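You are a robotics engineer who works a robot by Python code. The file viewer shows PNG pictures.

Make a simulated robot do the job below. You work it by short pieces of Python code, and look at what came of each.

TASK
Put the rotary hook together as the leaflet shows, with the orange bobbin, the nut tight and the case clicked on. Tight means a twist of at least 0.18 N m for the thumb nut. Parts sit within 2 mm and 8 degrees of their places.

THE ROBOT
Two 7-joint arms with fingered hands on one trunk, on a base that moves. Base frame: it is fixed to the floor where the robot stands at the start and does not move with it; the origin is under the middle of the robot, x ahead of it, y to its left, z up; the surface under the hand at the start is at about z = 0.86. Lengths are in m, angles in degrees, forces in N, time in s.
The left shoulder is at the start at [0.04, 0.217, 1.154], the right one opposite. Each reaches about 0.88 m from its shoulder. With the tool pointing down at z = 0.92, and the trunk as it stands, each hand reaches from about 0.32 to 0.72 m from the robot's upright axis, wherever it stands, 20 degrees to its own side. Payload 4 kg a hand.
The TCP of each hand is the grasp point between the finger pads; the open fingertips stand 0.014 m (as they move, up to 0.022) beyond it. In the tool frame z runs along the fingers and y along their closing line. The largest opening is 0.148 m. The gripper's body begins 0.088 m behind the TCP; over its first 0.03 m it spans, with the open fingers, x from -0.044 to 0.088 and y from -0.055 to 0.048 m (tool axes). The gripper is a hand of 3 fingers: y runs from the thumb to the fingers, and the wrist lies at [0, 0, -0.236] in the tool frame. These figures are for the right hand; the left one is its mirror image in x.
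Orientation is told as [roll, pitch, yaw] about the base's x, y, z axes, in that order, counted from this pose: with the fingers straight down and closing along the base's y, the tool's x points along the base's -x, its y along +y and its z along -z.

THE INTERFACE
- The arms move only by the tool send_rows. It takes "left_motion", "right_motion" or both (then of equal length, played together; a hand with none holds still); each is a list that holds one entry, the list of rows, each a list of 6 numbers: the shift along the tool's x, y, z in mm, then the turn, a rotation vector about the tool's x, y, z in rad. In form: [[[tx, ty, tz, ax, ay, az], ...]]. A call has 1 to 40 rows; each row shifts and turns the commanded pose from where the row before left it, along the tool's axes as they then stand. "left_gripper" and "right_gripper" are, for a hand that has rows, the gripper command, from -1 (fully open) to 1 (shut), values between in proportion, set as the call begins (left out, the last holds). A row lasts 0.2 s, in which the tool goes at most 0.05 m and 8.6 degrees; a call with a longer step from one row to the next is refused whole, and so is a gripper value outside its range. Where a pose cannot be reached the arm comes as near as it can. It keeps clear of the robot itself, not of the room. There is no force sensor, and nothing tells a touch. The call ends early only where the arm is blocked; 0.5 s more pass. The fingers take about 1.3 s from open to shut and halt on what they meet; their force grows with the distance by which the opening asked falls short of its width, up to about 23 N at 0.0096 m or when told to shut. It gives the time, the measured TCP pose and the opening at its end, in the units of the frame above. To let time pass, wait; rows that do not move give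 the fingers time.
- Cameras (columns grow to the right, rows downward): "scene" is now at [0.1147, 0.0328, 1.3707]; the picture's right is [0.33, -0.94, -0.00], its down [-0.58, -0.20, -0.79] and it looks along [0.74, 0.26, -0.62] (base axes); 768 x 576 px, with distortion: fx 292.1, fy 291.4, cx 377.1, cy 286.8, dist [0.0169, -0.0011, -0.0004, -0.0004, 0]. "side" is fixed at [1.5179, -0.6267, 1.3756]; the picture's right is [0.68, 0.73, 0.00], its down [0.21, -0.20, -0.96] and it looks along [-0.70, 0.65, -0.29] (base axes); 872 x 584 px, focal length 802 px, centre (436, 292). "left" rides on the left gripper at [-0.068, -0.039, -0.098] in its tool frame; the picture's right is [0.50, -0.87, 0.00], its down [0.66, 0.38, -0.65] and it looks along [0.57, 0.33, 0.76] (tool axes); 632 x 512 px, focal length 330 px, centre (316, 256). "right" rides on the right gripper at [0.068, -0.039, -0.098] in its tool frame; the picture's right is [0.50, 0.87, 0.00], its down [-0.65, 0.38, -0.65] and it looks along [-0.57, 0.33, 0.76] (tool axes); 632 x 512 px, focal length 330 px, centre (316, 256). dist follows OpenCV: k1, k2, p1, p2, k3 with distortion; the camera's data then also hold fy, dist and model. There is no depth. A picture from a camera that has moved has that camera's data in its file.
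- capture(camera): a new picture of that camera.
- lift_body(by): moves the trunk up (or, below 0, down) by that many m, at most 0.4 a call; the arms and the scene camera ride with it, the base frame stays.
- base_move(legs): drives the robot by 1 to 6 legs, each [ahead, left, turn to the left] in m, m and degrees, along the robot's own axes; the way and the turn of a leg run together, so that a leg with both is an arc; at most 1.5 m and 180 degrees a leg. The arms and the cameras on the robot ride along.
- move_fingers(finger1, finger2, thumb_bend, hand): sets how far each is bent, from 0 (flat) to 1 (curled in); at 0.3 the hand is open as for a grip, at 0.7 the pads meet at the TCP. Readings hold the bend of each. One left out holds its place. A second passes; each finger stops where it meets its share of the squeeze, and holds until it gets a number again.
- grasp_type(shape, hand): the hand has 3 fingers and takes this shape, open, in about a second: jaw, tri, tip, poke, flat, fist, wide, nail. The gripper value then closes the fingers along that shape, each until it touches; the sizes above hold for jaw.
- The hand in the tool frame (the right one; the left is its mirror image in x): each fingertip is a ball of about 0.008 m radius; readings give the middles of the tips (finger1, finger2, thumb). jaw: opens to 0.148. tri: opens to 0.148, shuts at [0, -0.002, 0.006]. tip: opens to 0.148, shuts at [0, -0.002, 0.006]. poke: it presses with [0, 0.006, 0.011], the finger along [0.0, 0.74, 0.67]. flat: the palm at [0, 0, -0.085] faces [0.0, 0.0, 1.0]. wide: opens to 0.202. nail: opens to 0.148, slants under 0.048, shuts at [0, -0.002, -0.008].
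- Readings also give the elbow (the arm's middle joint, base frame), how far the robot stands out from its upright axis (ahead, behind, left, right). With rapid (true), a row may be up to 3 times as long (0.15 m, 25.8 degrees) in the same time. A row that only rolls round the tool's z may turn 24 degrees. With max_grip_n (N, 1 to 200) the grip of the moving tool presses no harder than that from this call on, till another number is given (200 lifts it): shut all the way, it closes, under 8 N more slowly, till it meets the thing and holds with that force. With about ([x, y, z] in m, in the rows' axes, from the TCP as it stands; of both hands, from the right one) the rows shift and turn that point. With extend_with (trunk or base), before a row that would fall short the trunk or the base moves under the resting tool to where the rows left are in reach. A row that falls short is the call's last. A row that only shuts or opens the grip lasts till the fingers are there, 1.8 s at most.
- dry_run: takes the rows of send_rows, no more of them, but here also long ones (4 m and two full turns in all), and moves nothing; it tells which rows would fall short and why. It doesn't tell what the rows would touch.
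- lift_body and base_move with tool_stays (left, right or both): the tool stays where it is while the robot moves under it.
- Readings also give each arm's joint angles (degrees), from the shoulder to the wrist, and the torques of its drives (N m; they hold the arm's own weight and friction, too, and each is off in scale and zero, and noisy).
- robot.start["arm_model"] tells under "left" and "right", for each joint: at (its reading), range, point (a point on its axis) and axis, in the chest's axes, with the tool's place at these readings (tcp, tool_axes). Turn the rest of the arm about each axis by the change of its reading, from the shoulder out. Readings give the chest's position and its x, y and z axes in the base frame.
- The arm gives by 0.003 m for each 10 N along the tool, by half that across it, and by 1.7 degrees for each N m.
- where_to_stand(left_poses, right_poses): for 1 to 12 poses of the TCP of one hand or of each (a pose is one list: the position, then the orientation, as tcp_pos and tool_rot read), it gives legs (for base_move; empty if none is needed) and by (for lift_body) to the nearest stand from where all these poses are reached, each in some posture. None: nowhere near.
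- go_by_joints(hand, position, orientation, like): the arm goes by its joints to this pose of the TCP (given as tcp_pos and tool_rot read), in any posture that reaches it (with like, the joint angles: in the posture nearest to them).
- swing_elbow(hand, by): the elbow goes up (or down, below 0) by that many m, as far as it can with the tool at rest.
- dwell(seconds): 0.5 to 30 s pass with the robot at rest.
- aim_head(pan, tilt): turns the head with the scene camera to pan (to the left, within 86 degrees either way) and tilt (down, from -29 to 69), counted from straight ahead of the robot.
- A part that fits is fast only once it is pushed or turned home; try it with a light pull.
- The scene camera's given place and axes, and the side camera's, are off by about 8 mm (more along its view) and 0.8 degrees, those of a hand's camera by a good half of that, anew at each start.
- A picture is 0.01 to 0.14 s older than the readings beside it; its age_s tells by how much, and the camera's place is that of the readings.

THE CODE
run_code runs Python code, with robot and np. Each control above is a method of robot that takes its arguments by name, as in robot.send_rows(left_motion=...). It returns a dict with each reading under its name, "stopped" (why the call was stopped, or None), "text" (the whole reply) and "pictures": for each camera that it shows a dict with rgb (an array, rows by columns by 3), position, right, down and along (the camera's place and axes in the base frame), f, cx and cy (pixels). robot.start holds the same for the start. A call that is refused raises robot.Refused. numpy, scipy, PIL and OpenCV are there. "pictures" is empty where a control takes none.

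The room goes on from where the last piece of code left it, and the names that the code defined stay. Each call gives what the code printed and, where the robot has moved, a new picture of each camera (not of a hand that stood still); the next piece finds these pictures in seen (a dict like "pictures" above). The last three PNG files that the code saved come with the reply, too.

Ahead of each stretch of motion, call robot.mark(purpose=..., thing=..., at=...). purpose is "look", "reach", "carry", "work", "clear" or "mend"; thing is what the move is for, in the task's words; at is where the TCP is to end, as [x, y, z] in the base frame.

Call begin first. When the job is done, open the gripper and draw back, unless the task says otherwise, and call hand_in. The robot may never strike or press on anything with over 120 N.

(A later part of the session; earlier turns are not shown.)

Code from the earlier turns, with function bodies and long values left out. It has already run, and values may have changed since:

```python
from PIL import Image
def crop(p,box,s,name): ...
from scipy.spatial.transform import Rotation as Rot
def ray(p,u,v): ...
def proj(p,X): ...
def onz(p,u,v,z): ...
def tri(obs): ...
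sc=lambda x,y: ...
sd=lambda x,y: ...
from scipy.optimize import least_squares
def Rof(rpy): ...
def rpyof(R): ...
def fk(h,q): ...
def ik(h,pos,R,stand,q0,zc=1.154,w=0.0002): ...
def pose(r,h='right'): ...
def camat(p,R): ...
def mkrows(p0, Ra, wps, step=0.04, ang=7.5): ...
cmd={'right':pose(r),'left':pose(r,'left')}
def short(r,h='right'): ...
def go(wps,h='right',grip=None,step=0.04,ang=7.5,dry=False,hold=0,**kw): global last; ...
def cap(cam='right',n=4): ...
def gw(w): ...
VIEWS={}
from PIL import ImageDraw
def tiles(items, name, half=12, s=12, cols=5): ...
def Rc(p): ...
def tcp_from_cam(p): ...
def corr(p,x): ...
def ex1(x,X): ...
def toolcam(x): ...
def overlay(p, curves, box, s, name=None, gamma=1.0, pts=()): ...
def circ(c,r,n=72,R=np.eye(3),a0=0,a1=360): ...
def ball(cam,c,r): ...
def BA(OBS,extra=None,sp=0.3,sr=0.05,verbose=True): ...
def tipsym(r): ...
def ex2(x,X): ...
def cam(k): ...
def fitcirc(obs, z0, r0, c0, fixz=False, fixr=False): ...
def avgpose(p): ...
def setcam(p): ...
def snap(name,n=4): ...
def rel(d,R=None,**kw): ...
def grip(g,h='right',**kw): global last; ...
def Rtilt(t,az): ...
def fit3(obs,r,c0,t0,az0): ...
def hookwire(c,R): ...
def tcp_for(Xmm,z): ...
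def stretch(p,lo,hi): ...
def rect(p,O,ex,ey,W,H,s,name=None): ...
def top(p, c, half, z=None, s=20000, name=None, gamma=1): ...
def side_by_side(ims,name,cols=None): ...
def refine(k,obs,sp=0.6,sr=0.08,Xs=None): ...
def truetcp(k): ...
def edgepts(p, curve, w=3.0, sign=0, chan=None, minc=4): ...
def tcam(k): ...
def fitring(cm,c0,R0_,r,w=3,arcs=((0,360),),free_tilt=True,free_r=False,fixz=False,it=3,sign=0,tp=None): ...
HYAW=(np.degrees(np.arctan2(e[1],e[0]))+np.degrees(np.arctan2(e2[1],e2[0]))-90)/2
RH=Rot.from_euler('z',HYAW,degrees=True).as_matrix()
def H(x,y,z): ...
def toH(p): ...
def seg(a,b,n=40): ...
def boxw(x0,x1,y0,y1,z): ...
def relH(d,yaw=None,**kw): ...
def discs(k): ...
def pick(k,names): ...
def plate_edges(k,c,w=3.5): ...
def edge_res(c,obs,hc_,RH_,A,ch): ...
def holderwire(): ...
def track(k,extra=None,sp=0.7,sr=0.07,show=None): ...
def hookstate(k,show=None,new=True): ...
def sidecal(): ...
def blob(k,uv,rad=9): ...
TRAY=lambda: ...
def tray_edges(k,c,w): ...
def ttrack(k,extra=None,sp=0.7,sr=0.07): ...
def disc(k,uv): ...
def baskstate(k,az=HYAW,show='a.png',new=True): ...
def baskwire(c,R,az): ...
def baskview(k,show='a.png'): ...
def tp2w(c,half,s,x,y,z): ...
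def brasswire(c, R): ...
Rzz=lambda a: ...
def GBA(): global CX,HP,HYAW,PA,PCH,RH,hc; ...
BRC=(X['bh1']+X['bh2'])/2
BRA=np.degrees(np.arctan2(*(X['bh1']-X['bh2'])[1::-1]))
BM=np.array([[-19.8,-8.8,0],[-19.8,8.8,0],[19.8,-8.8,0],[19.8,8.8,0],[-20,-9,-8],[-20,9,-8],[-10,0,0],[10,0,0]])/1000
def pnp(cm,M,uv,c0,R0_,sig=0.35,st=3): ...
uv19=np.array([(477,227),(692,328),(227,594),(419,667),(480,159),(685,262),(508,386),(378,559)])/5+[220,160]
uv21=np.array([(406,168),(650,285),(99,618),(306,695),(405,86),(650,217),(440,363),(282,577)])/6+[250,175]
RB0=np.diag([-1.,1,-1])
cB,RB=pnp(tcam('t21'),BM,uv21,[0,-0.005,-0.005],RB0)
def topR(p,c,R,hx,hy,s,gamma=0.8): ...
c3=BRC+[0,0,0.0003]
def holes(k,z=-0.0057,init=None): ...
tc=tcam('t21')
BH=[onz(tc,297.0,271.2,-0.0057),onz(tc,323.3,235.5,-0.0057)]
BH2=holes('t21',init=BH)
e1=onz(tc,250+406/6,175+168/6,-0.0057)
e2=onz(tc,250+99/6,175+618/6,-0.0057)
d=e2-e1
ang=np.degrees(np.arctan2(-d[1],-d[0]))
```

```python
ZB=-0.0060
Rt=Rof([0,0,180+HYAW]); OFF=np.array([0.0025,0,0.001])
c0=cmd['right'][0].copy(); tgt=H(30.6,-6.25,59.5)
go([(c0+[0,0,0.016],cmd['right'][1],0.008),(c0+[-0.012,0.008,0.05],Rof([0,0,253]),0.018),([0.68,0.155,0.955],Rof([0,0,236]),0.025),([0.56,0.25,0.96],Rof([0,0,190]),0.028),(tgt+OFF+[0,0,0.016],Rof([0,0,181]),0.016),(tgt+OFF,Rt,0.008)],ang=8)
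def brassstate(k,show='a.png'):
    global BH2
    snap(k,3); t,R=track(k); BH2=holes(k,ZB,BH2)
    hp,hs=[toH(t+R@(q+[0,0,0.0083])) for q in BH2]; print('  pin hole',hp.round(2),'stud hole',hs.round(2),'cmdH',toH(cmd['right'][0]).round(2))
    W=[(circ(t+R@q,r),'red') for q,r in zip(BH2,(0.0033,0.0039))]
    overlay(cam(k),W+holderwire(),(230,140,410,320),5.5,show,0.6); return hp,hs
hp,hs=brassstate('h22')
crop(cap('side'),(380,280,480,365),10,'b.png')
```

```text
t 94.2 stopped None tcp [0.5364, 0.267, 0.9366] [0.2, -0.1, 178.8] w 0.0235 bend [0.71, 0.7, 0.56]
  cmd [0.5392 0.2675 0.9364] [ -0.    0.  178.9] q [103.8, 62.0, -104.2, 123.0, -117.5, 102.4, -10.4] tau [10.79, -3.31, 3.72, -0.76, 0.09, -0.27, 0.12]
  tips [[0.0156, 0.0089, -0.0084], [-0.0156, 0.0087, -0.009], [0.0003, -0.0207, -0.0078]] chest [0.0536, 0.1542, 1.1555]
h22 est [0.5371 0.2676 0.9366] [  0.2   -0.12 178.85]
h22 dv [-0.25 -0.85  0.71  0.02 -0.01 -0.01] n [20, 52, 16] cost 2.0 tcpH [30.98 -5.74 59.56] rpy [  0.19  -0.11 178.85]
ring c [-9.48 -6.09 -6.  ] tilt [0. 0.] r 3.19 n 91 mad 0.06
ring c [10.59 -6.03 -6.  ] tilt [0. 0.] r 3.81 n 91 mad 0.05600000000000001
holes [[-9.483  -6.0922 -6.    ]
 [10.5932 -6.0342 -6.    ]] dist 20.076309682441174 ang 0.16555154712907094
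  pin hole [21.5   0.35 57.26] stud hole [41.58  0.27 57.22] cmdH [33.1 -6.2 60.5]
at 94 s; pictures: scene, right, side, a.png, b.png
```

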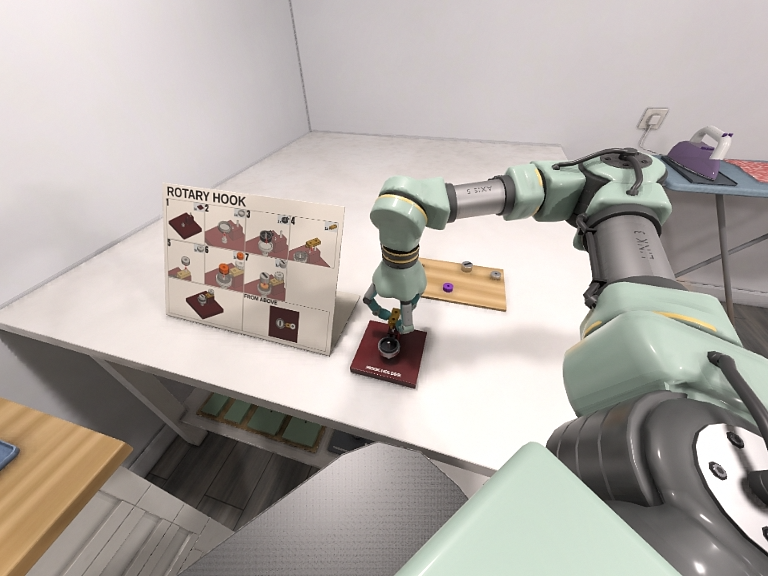

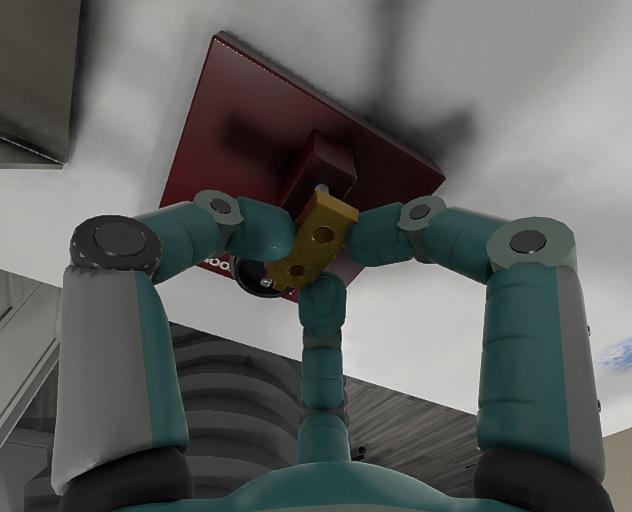

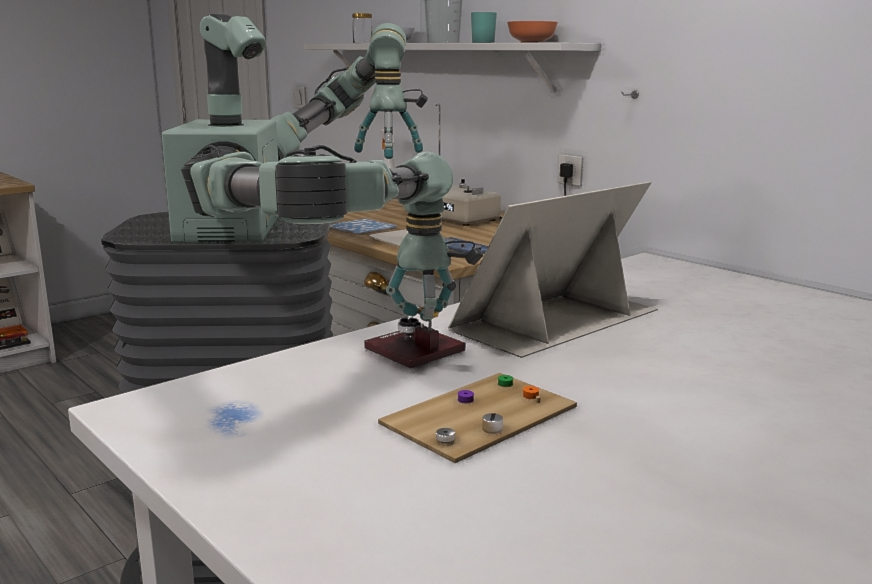

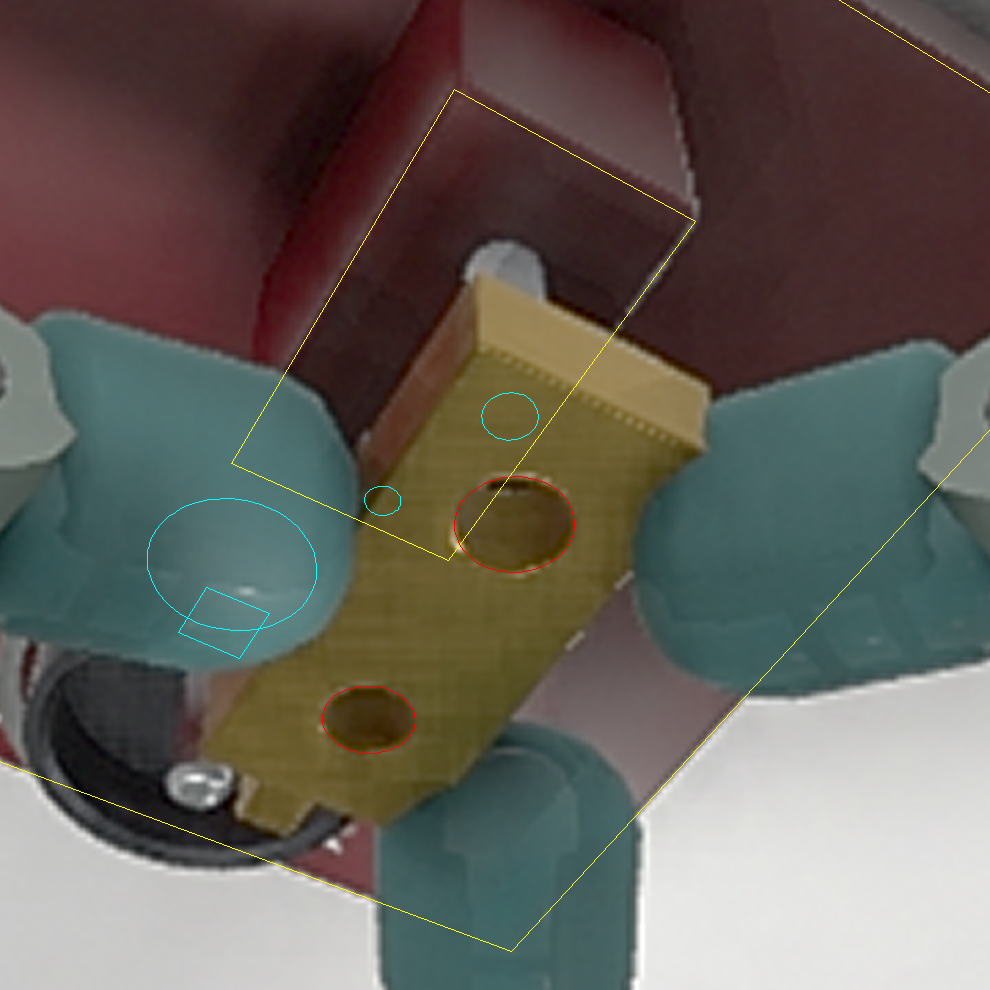

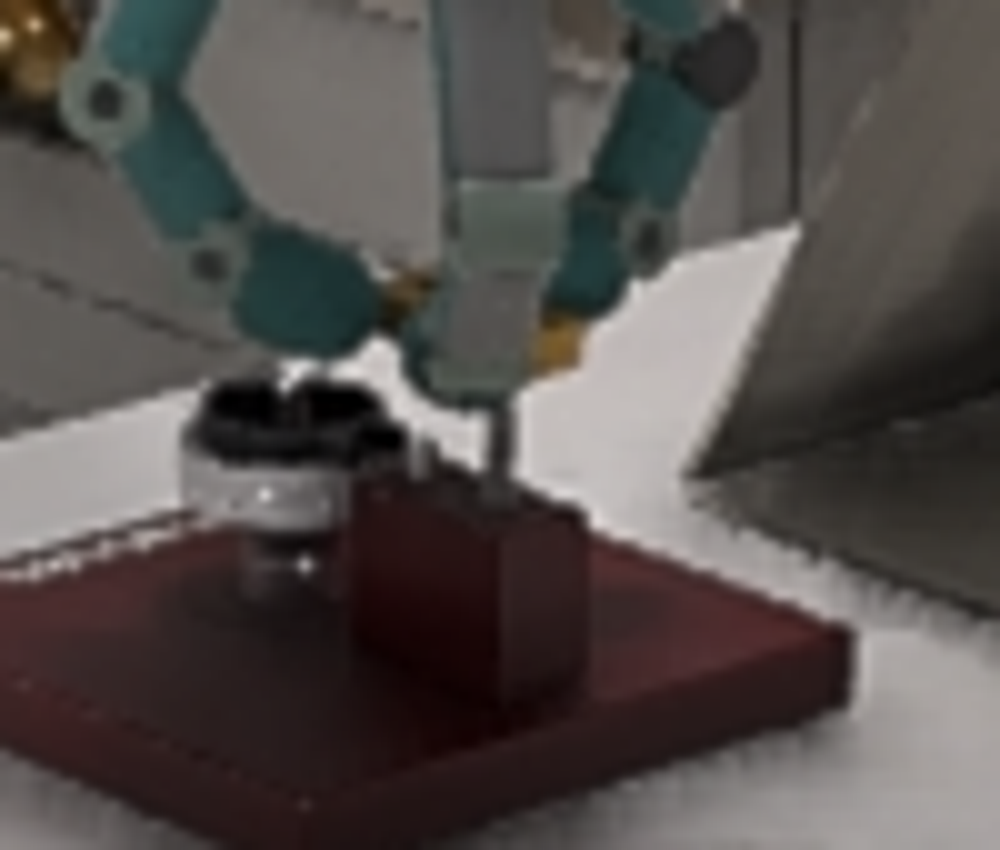

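```python
import inspect
robot.mark(purpose='carry',thing='finger plate',at=[float(x) for x in H(30.5,-6,33.3)])
r=relH([-0.55,-0.3,-11],step=0.006)
brassstate('h23')
```

```text
t 94.9 stopped None tcp [0.5374, 0.2667, 0.9241] [0.2, -0.2, 178.8] w 0.0235 bend [0.71, 0.7, 0.56]
  cmd [0.5387 0.2672 0.9254] [ -0.    0.  178.9] q [102.3, 62.1, -104.5, 123.2, -118.4, 101.2, -9.7] tau [10.42, -2.96, 4.1, -0.62, -0.14, -0.28, 0.24]
  tips [[0.0156, 0.0089, -0.0084], [-0.0163, 0.0088, -0.0098], [0.0003, -0.0207, -0.0078]] chest [0.0536, 0.1542, 1.1555]
h23 est [0.5375 0.2667 0.9246] [  0.19  -0.12 178.86]
h23 dv [-0.45  0.19  0.08 -0.02 -0.01 -0.02] n [20, 48, 13] cost 1.1 tcpH [30.98 -6.72 48.73] rpy [  0.18  -0.14 178.87]
ring c [-9.7  -6.19 -6.  ] tilt [-0. -0.] r 3.08 n 91 mad 0.074
ring c [10.46 -6.13 -6.  ] tilt [-0. -0.] r 3.79 n 90 mad 0.062
holes [[-9.6956 -6.1911 -6.    ]
 [10.464  -6.1283 -6.    ]] dist 20.159627095373608 ang 0.1783988530493828
  pin hole [21.28 -0.52 46.44] stud hole [41.44 -0.61 46.39] cmdH [32.55 -6.5  49.5 ]
at 95 s; pictures: scene, right, side, a.png
```

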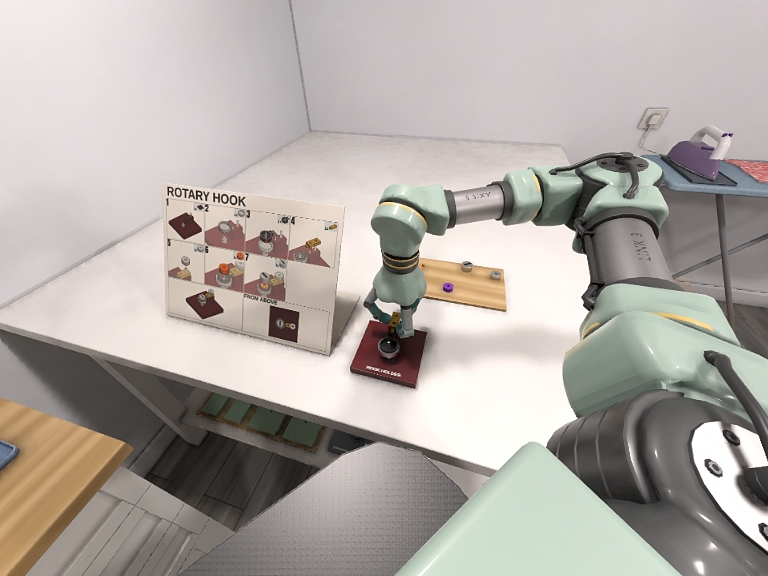

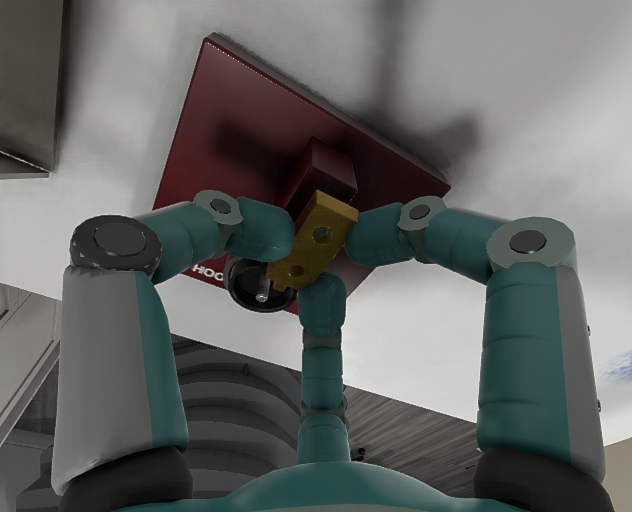

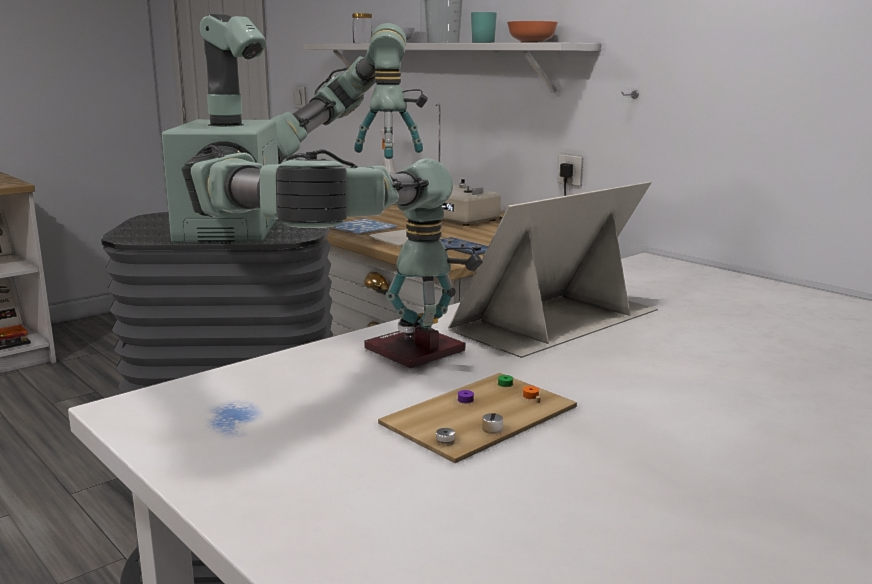

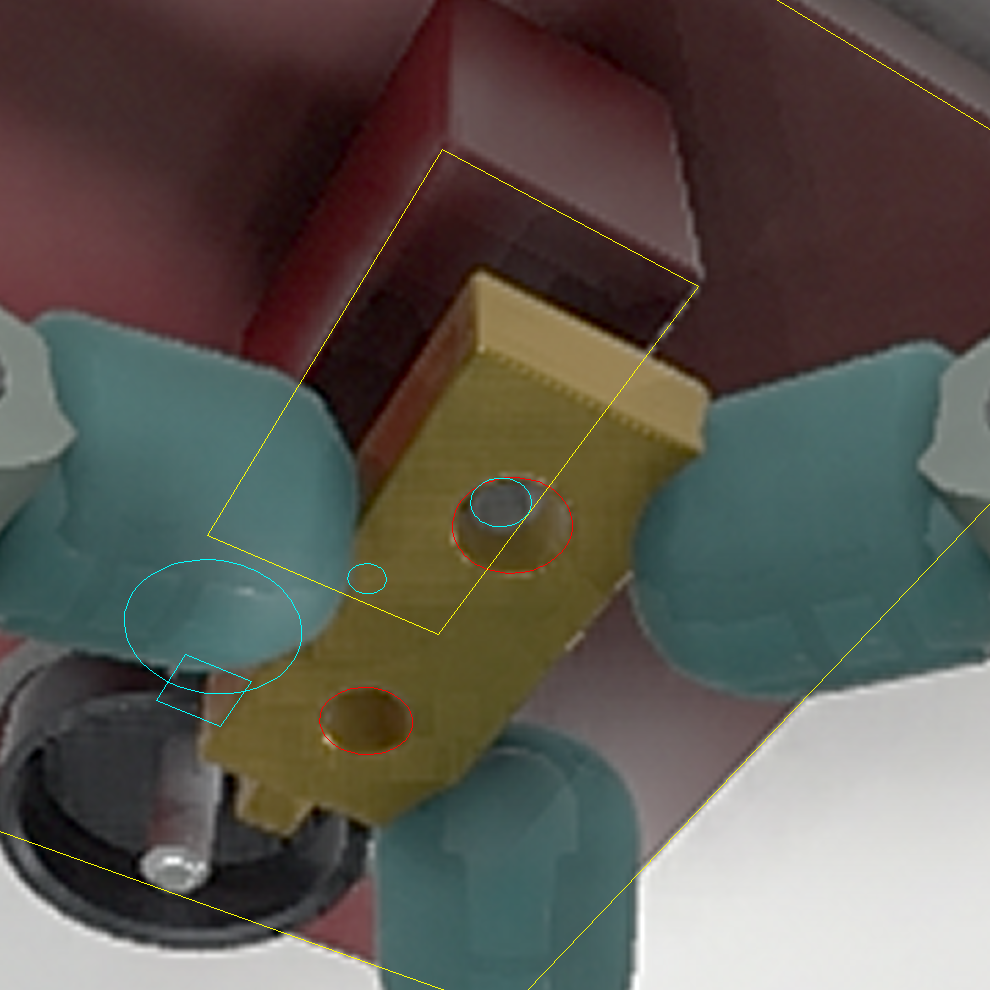

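```python
r=relH([-0.25,0.4,-6.6],step=0.006)
brassstate('h24')
```

```text
t 95.8 stopped None tcp [0.5363, 0.2674, 0.9167] [0.2, -0.1, 178.8] w 0.0235 bend [0.71, 0.7, 0.56]
  cmd [0.5384 0.2676 0.9188] [ -0.    0.  178.9] q [101.3, 62.0, -104.6, 123.4, -119.0, 100.3, -8.8] tau [10.88, -2.78, 4.01, -0.29, 0.12, -0.11, 0.13]
  tips [[0.0156, 0.0089, -0.0084], [-0.0163, 0.0088, -0.0098], [0.0003, -0.0207, -0.0078]] chest [0.0536, 0.1542, 1.1555]
h24 est [0.5368 0.268  0.9174] [  0.21  -0.16 178.81]
h24 dv [-0.14  0.94  0.19 -0.01 -0.   -0.02] n [21, 46, 16] cost 1.4 tcpH [29.82 -6.03 41.91] rpy [  0.2   -0.18 178.82]
ring c [-9.52 -6.18 -6.  ] tilt [ 0. -0.] r 3.09 n 91 mad 0.049
ring c [10.17 -5.68 -6.  ] tilt [-0. -0.] r 3.7 n 78 mad 0.28300000000000003
holes [[-9.5209 -6.1792 -6.    ]
 [10.1702 -5.6825 -6.    ]] dist 19.69739850610575 ang 1.4447711505704721
  pin hole [20.31  0.16 39.62] stud hole [40.   -0.38 39.56] cmdH [32.3 -6.1 42.9]
at 96 s; pictures: scene, right, side, a.png
```

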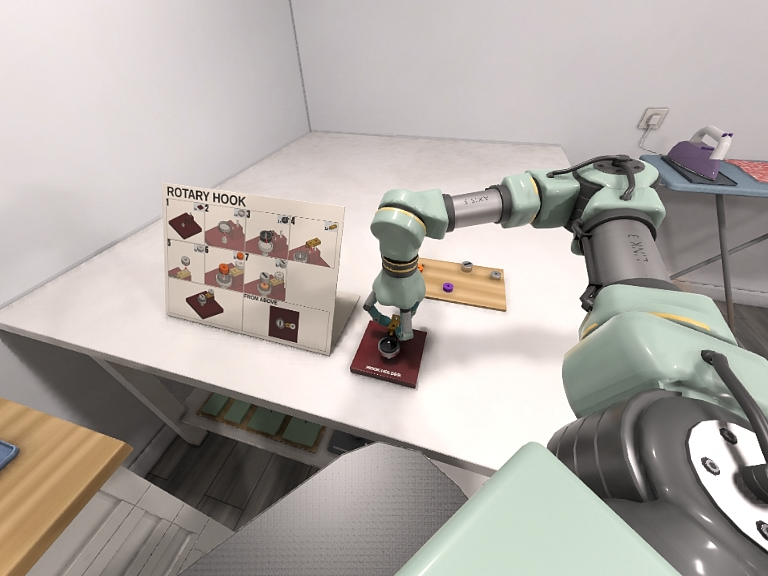

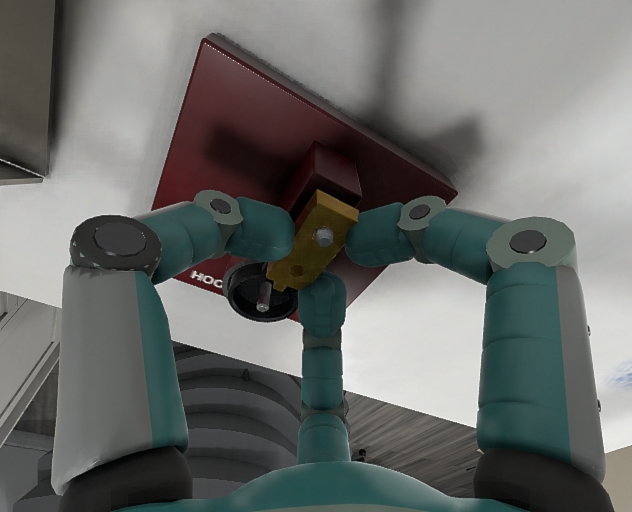

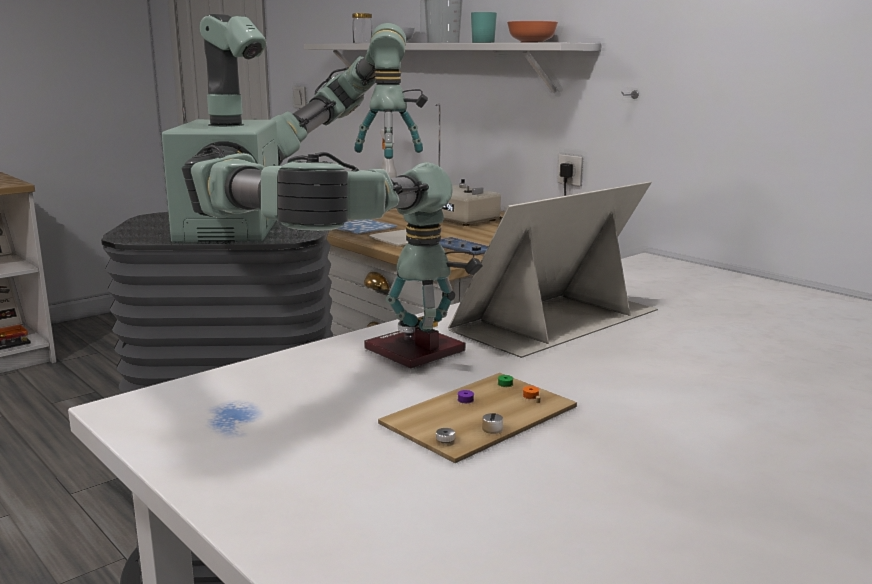

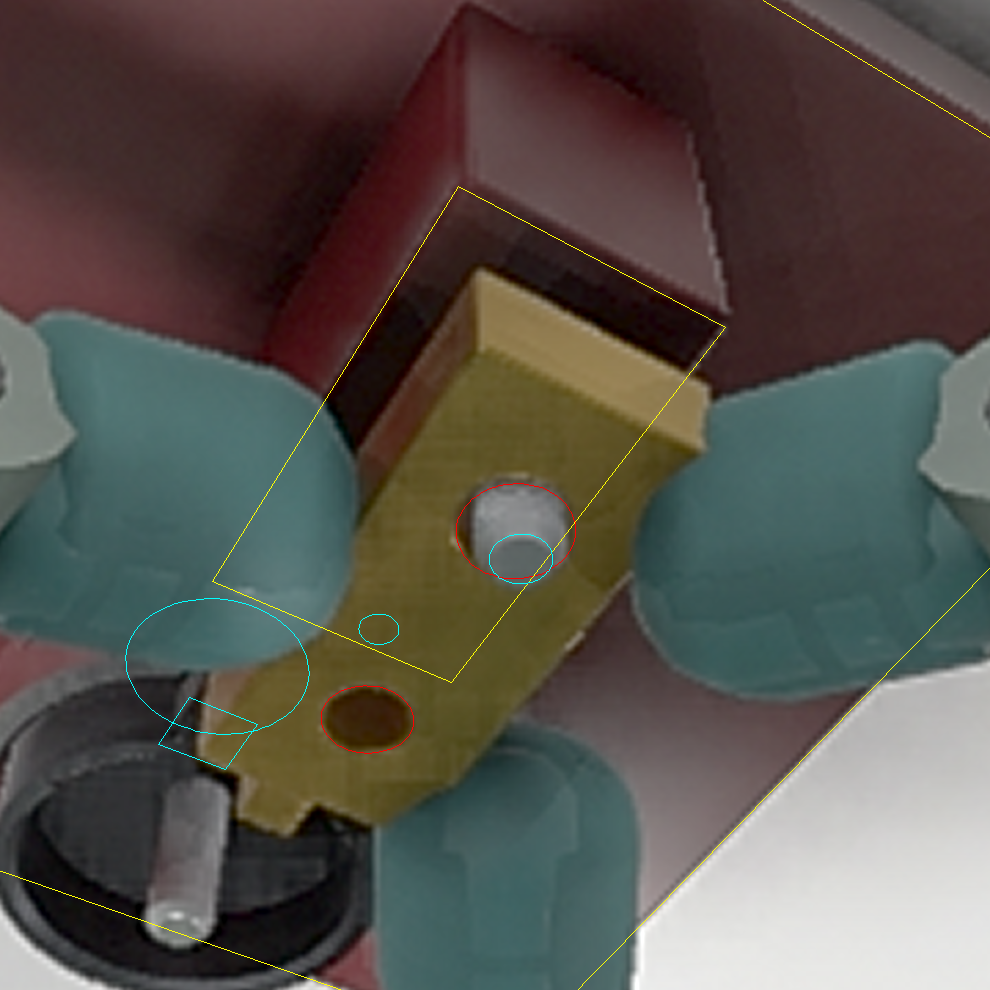

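```python
p,R=cmd['right']
r=go([(p+RH@np.array([0.55,0,-0.5])/1000,R),(p+RH@np.array([0.6,0,-5.5])/1000,R,0.003)])
BH2=np.array([[-9.6956,-6.1911,-6.],[10.464,-6.1283,-6.]])/1000
def brassstate2(k,show='a.png'):
    snap(k,3); t,R=track(k)
    hp,hs=[toH(t+R@(q+[0,0,0.0083])) for q in BH2]; print('  pin hole',hp.round(2),'stud hole',hs.round(2),'cmdH',toH(cmd['right'][0]).round(2))
    W=[(circ(t+R@q,r),'red') for q,r in zip(BH2,(0.0033,0.0039))]
    overlay(cam(k),W+holderwire(),(210,150,410,350),5,show,0.6); return hp,hs
brassstate2('h25')
```

```text
t 96.8 stopped None tcp [0.5366, 0.2664, 0.9129] [0.2, -0.2, 178.8] w 0.0236 bend [0.71, 0.7, 0.56]
  cmd [0.539  0.2676 0.9133] [ -0.    0.  178.9] q [100.6, 62.0, -104.7, 123.2, -119.3, 99.7, -8.7] tau [10.74, -3.77, 4.02, -0.24, -0.06, -0.27, 0.17]
  tips [[0.0156, 0.0089, -0.0084], [-0.0148, 0.0089, -0.0093], [0.0003, -0.0207, -0.0078]] chest [0.0536, 0.1542, 1.1555]
h25 est [0.5366 0.2671 0.9126] [  0.18  -0.19 178.83]
h25 dv [-0.08 -0.01 -0.33 -0.01  0.    0.01] n [25, 44, 16] cost 2.2 tcpH [30.65 -6.4  36.93] rpy [  0.19  -0.2  178.82]
  pin hole [20.96 -0.2  34.65] stud hole [41.12 -0.3  34.58] cmdH [32.9 -6.1 37.4]
at 97 s; pictures: scene, right, side, a.png
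```

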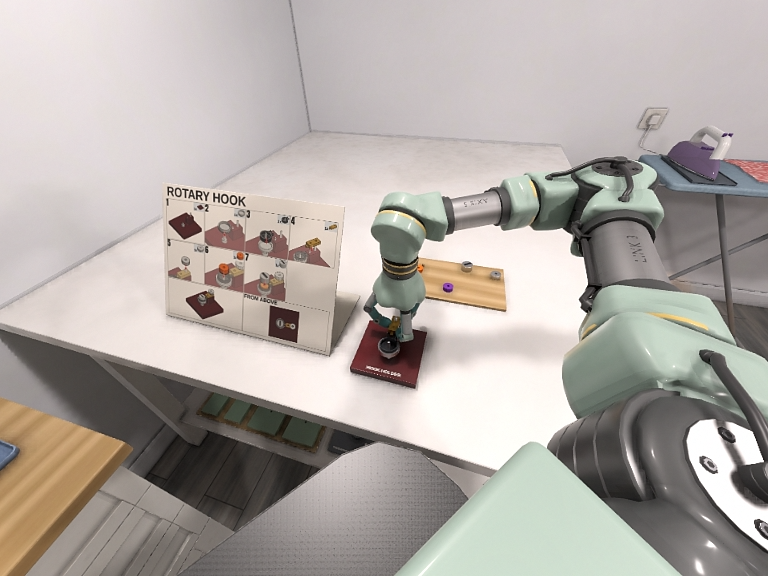

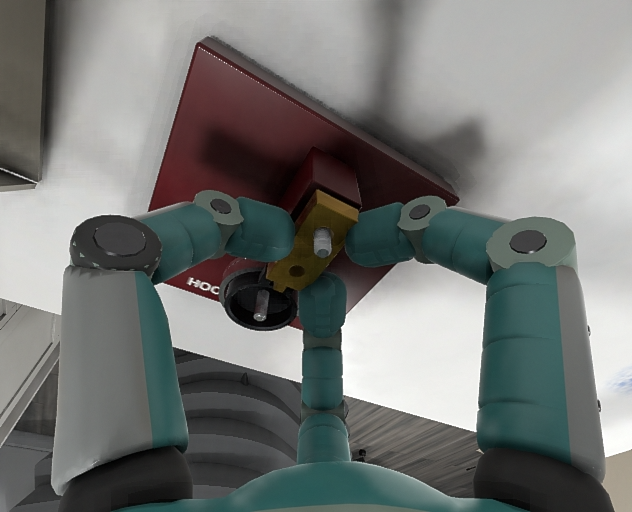

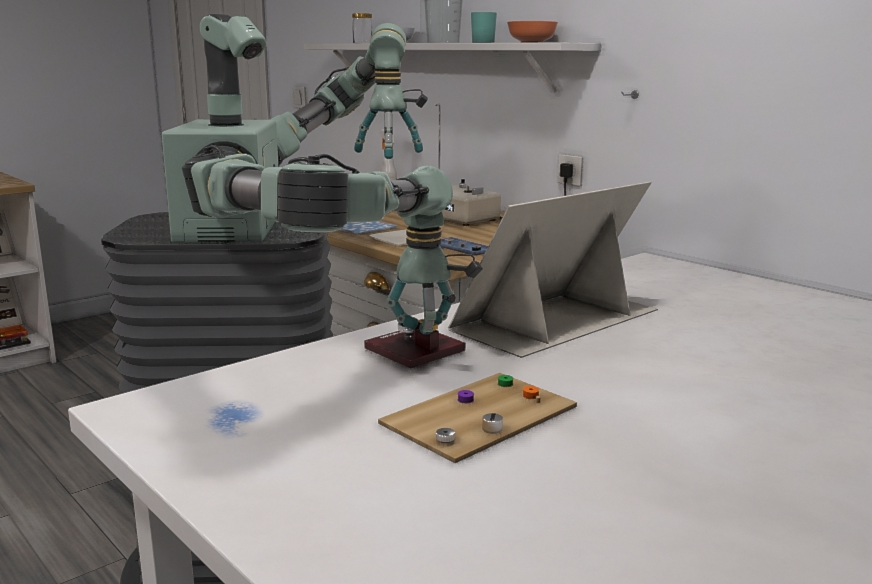

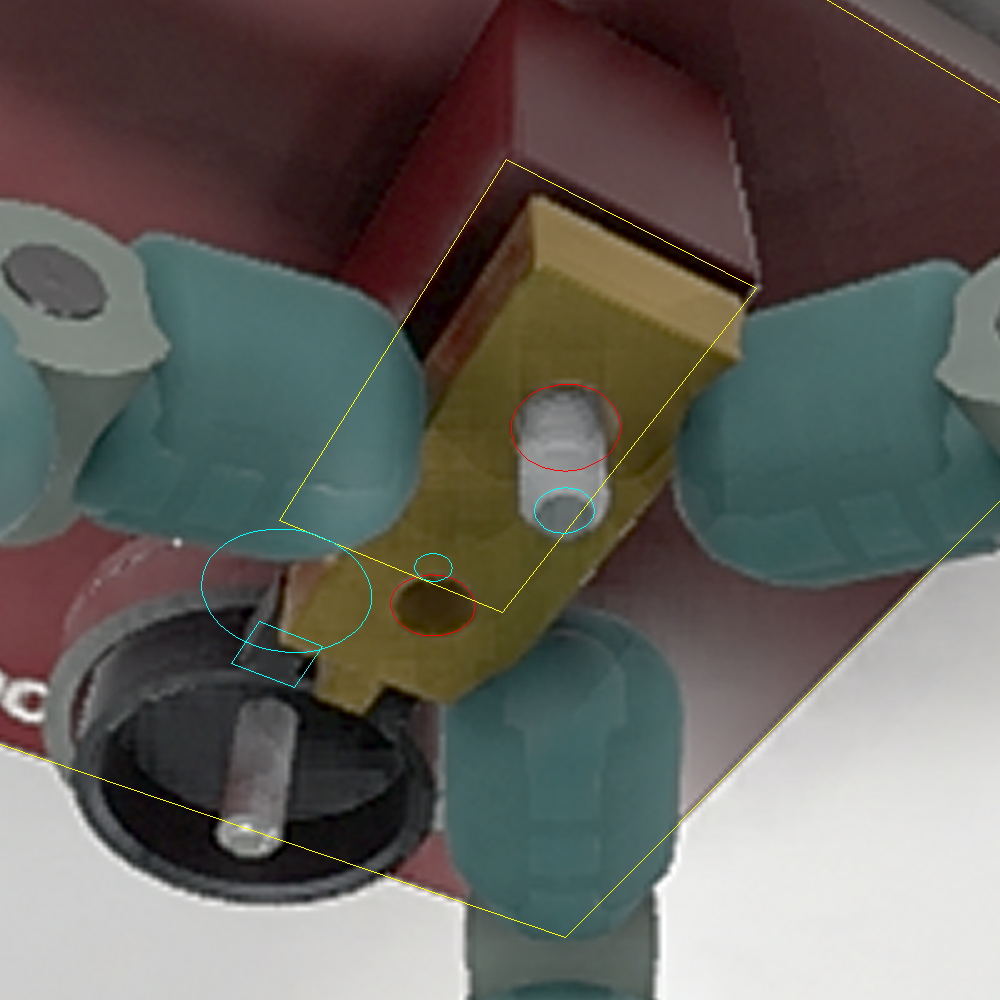

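```python
r=relH([0,0.1,-3.8],step=0.002)
brassstate2('h26')
```

```text
t 97.7 stopped None tcp [0.5366, 0.2673, 0.9094] [0.2, -0.1, 178.8] w 0.0236 bend [0.71, 0.7, 0.56]
  cmd [0.539  0.2677 0.9095] [ -0.    0.  178.9] q [100.1, 62.0, -104.8, 123.3, -119.7, 99.2, -8.4] tau [9.98, -3.82, 3.7, -0.65, 0.11, -0.25, 0.17]
  tips [[0.0156, 0.0089, -0.0084], [-0.0148, 0.0089, -0.0093], [0.0003, -0.0207, -0.0078]] chest [0.0534, 0.1541, 1.1556]
h26 est [0.5368 0.2672 0.9095] [  0.19  -0.14 178.83]
h26 dv [-0.58  0.16  0.23 -0.   -0.02 -0.02] n [26, 43, 19] cost 1.3 tcpH [30.16 -6.14 33.47] rpy [  0.17  -0.16 178.83]
  pin hole [20.46  0.06 31.18] stud hole [40.62 -0.04 31.12] cmdH [32.9 -6.  33.6]
at 98 s; pictures: scene, right, side, a.png
```

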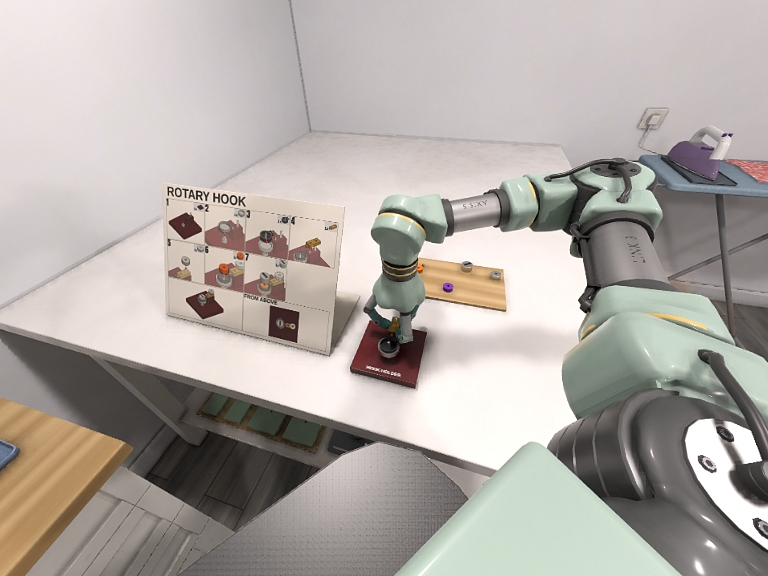

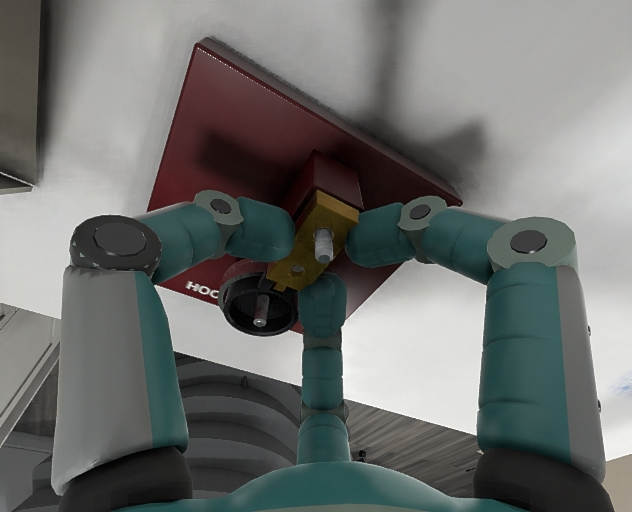

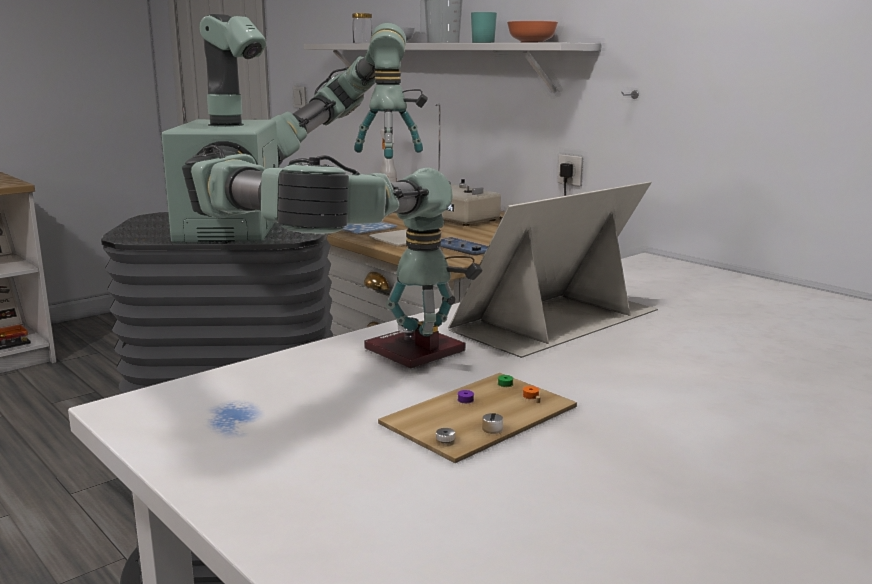

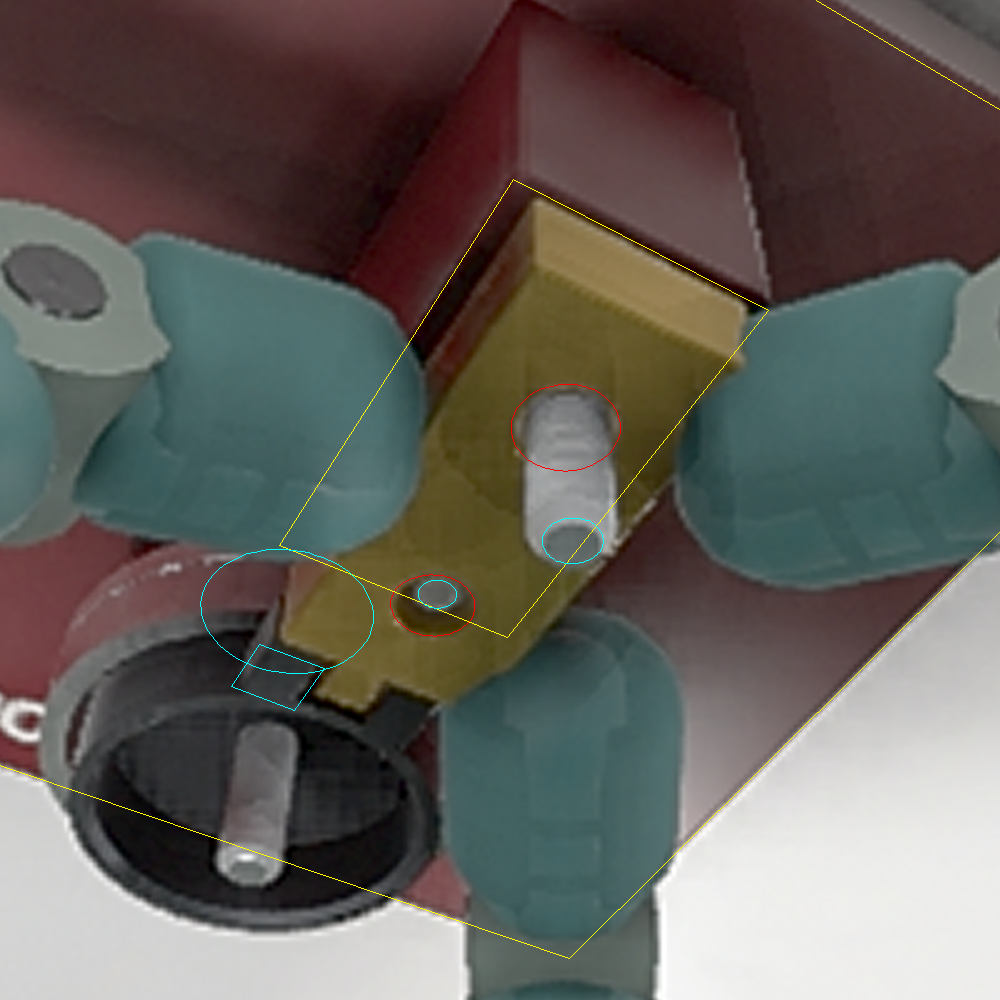

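```python
robot.mark(purpose='clear',thing='finger plate',at=[float(x) for x in H(31,-6,70)])
r=grip(gw(0.031))
r=relH([0.5,0,36],step=0.012)
snap('h27',3); t,R=track('h27')
W=[(circ(H(21.02,0,39.3),0.0033),'red'),(circ(H(41.07,0,39.3),0.0039),'red')]
overlay(cam('h27'),W+holderwire(),(210,120,390,300),5.5,'a.png',0.6)
for k in VIEWS:
    if k[0] in 'ht' and 'tcp' in VIEWS[k]: print(k,VIEWS[k]['tcp'][0].round(3),rpyof(VIEWS[k]['tcp'][1]).round(0),end='; ')
```

```text
t 98.9 stopped None tcp [0.539, 0.2665, 0.9086] [0.2, -0.1, 178.8] w 0.029 bend [0.69, 0.69, 0.55]
  cmd [0.539  0.2677 0.9095] [ -0.    0.  178.9] q [100.0, 62.0, -104.8, 123.1, -119.7, 99.1, -8.5] tau [10.69, -3.06, 3.89, -0.15, 0.12, -0.09, 0.16]
  tips [[0.0184, 0.0095, -0.0097], [-0.0178, 0.0113, -0.0094], [-0.0001, -0.0237, -0.0082]] chest [0.0535, 0.1542, 1.1555]
t 100.3 stopped None tcp [0.5373, 0.2678, 0.9453] [0.1, -0.1, 178.8] w 0.0305 bend [0.67, 0.67, 0.55]
  cmd [0.5395 0.2677 0.9455] [ -0.    0.  178.9] q [104.6, 62.0, -103.3, 123.0, -117.1, 104.0, -11.2] tau [11.49, -3.44, 3.97, -0.95, 0.21, -0.03, 0.14]
  tips [[0.0196, 0.0123, -0.0079], [-0.02, 0.0106, -0.0077], [-0.0001, -0.0237, -0.0082]] chest [0.0536, 0.1542, 1.1555]
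h27 est [0.5372 0.2678 0.945 ] [  0.13  -0.13 178.83]
h27 dv [-0.34 -0.12  0.22  0.01 -0.   -0.02] n [22, 52, 27] cost 1.5 tcpH [30.9  -5.64 68.81] rpy [  0.12  -0.13 178.84]
h1 [0.52  0.248 1.001] [ 0.  0. 30.]; t1 [0.776 0.183 0.956] [0. 0. 0.]; t2 [0.781 0.208 0.885] [-0.  0. -0.]; t3 [0.785 0.206 0.89 ] [-0.  0. -0.]; t4 [0.786 0.207 0.966] [-0.  0. -0.]; t4b [0.786 0.207 0.965] [-0.  0. -0.]; t5 [0.776 0.261 0.912] [-0.  0. -0.]; t6 [0.789 0.241 0.91 ] [-0.  0. -0.]; t7 [0.789 0.201 0.887] [-0.  0. -0.]; t8 [0.789 0.201 0.887] [-0.  0. -0.]; t9 [0.788 0.202 0.893] [-0.  0. -0.]; t10 [0.789 0.202 0.893] [-0.  0. -0.]; h2 [0.49  0.276 0.968] [-0.  0. 14.]; h3 [0.493 0.275 0.92 ] [ 0.  0. 14.]; h4 [0.493 0.275 0.915] [ 0.  0. 14.]; h5 [0.493 0.274 0.913] [ 0.  0. 14.]; h6_0 [0.494 0.274 0.913] [-0.  0. 20.]; h6_1 [0.493 0.274 0.912] [ 0.  0. 26.]; h6_2 [0.493 0.275 0.913] [ 0.  0. 32.]; h6_3 [0.492 0.276 0.913] [ 0.  1. 38.]; h6_4 [0.493 0.275 0.913] [ 0.  0. 44.]; h6_5 [0.492 0.275 0.914] [ 0.  0. 50.]; h7 [0.493 0.276 0.912] [ 0.  0. 50.]; h8 [0.492 0.275 0.919] [  0.  -0. 146.]; h9 [0.491 0.276 0.916] [  0.  -0. 146.]; h10 [0.49  0.275 0.911] [  0.  -0. 146.]; h11 [0.491 0.275 0.903] [  0.  -0. 146.]; h12 [0.488 0.276 0.956] [  0.  -0. 143.]; t11 [0.766 0.113 0.939] [-0.  0. 56.]; t12 [0.766 0.113 0.939] [-0.  0. 56.]; t13 [0.773 0.117 0.904] [-0.  0. 56.]; t14 [0.771 0.118 0.872] [-0.  0. 56.]; t15_0 [0.772 0.118 0.873] [-0.  0. 56.]; t15_1 [0.772 0.118 0.872] [-0.  0. 56.]; t15_2 [0.772 0.118 0.87 ] [-0.  0. 56.]; t15_3 [0.772 0.118 0.868] [-0.  0. 56.]; t15_4 [0.772 0.118 0.868] [ 0. -0. 57.]; t16 [0.772 0.119 0.868] [ 0.  0. 57.]; t17 [0.771 0.118 0.876] [ 0.  0. 57.]; h13 [0.489 0.274 0.923] [  0.   0. 152.]; h14 [0.493 0.274 0.911] [  0.   0. 152.]; h15 [0.492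 0.275 0.907] [  0.   0. 152.]; h16 [0.491 0.276 0.906] [  0.   0. 152.]; h17 [0.492 0.275 0.906] [  0.   0. 152.]; h18 [0.492 0.275 0.907] [  0.   0. 152.]; h19 [0.491 0.274 0.907] [  0.   0. 152.]; h20 [0.491 0.274 0.907] [  0.  -0. 147.]; h21 [0.49  0.274 0.951] [  0.   0. 150.]; t18 [0.723 0.121 0.916] [   0.   -0. -101.]; t19 [0.721 0.12  0.868] [   0.   -0. -101.]; t20 [0.724 0.12  0.868] [   0.   -0. -101.]; t21 [0.725 0.12  0.878] [   0.   -0. -101.]; h22 [0.536 0.267 0.937] [  0.  -0. 179.]; h23 [0.537 0.267 0.924] [  0.  -0. 179.]; h24 [0.536 0.267 0.917] [  0.  -0. 179.]; h25 [0.537 0.266 0.913] [  0.  -0. 179.]; h26 [0.537 0.267 0.909] [  0.  -0. 179.]; h27 [0.537 0.268 0.945] [  0.  -0. 179.];
at 100 s; pictures: scene, right, side, a.png
```

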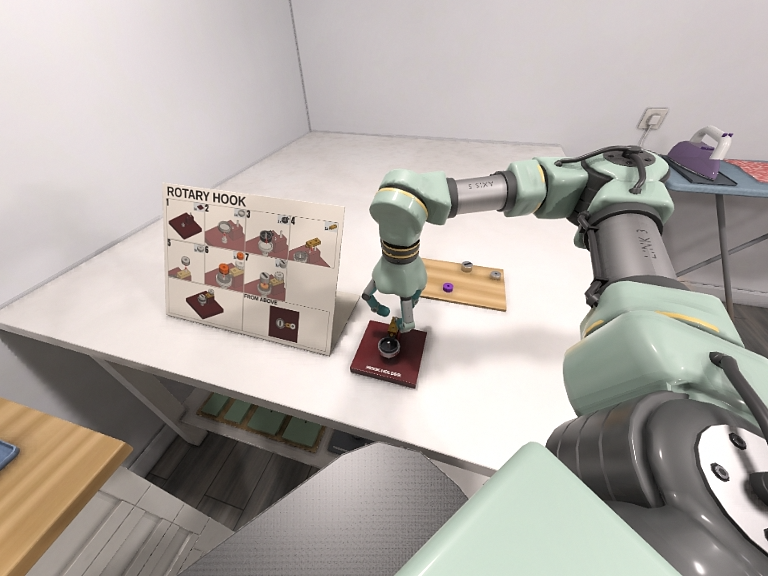

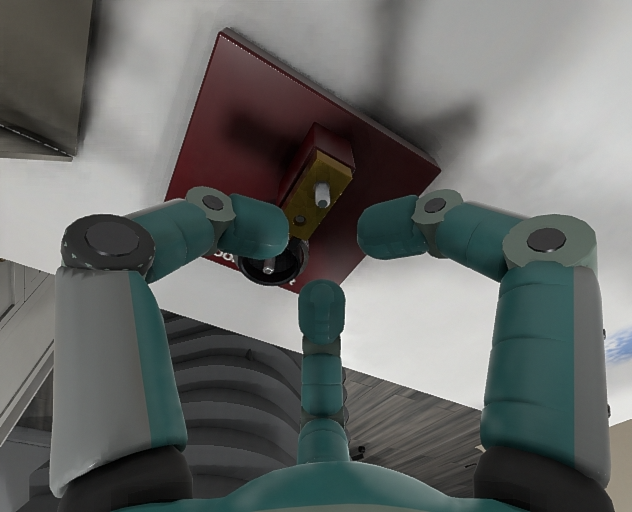

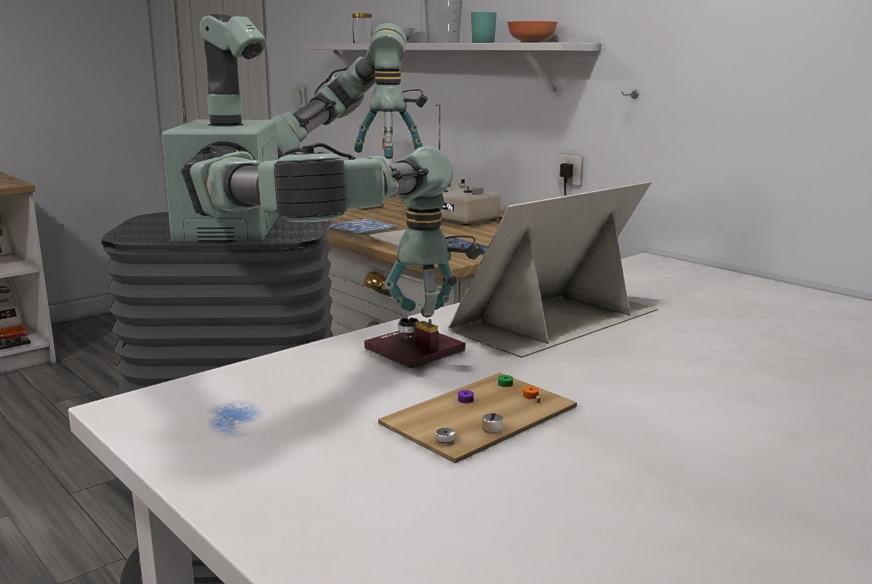

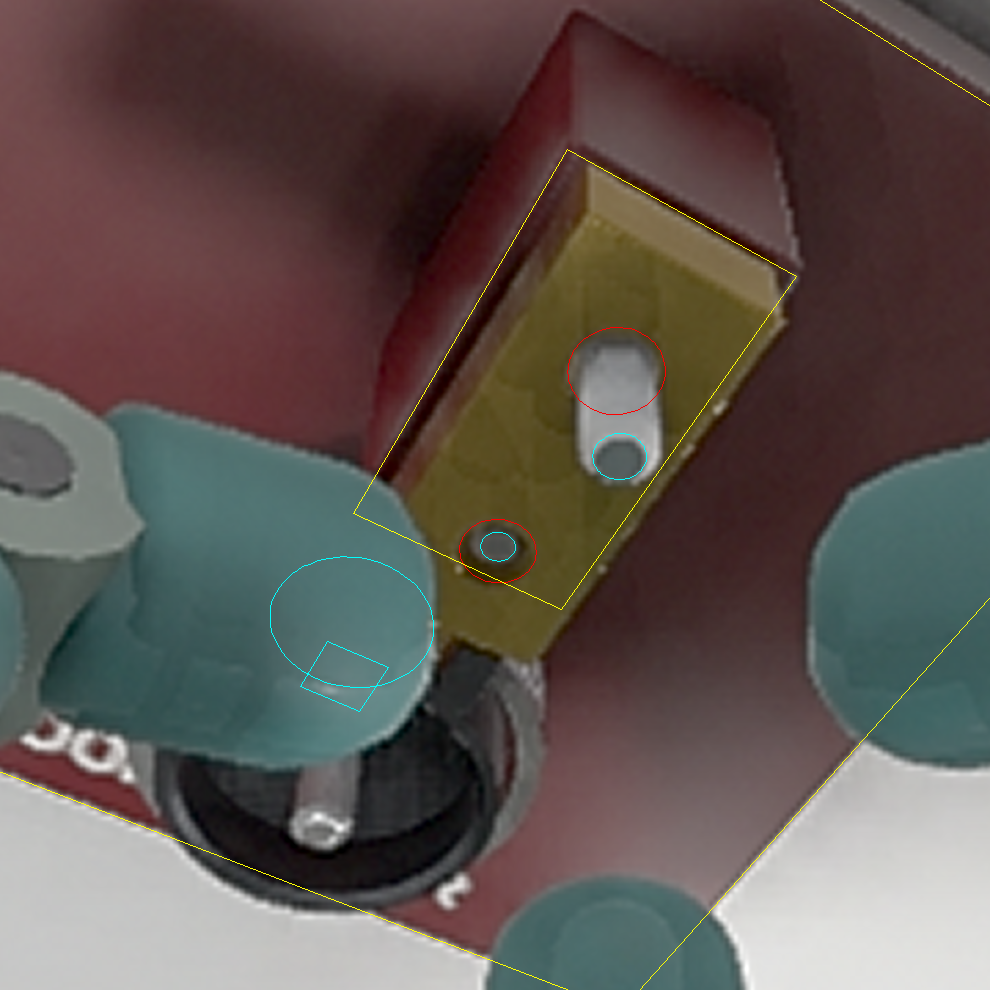

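```python
for k in ['t18','t19','t20','t21','t13','t14']:
    print(k,((VIEWS[k]['cmd'][0]-truetcp(k)[0])*1000).round(2) if 'cmd' in VIEWS[k] else None)
N=np.array([0.8079,0.0632,0.868])
R=Rof([0,0,250])
wps=[(np.array([0.60,0.22,0.96]),Rof([0,0,195])),(np.array([0.775,0.085,0.94]),Rof([0,0,242])),(N+[0.0015,0,0.036],R)]
go(wps,dry=True)
```

```text
t18 [ 2.44 -0.65  0.99]
t19 [ 2.91 -1.06  0.97]
t20 [ 2.91 -0.21  1.  ]
t21 [ 2.42 -0.24  0.97]
t13 [ 2.26 -0.35  1.11]
t14 [ 2.15 -0.51  1.33]
12 every row is in reach
right fingertips at the last pose, as now bent (base frame): [[0.825, 0.078, 0.911], [0.81, 0.041, 0.911], [0.784, 0.071, 0.911]]
at 100 s; pictures: scene, side
```

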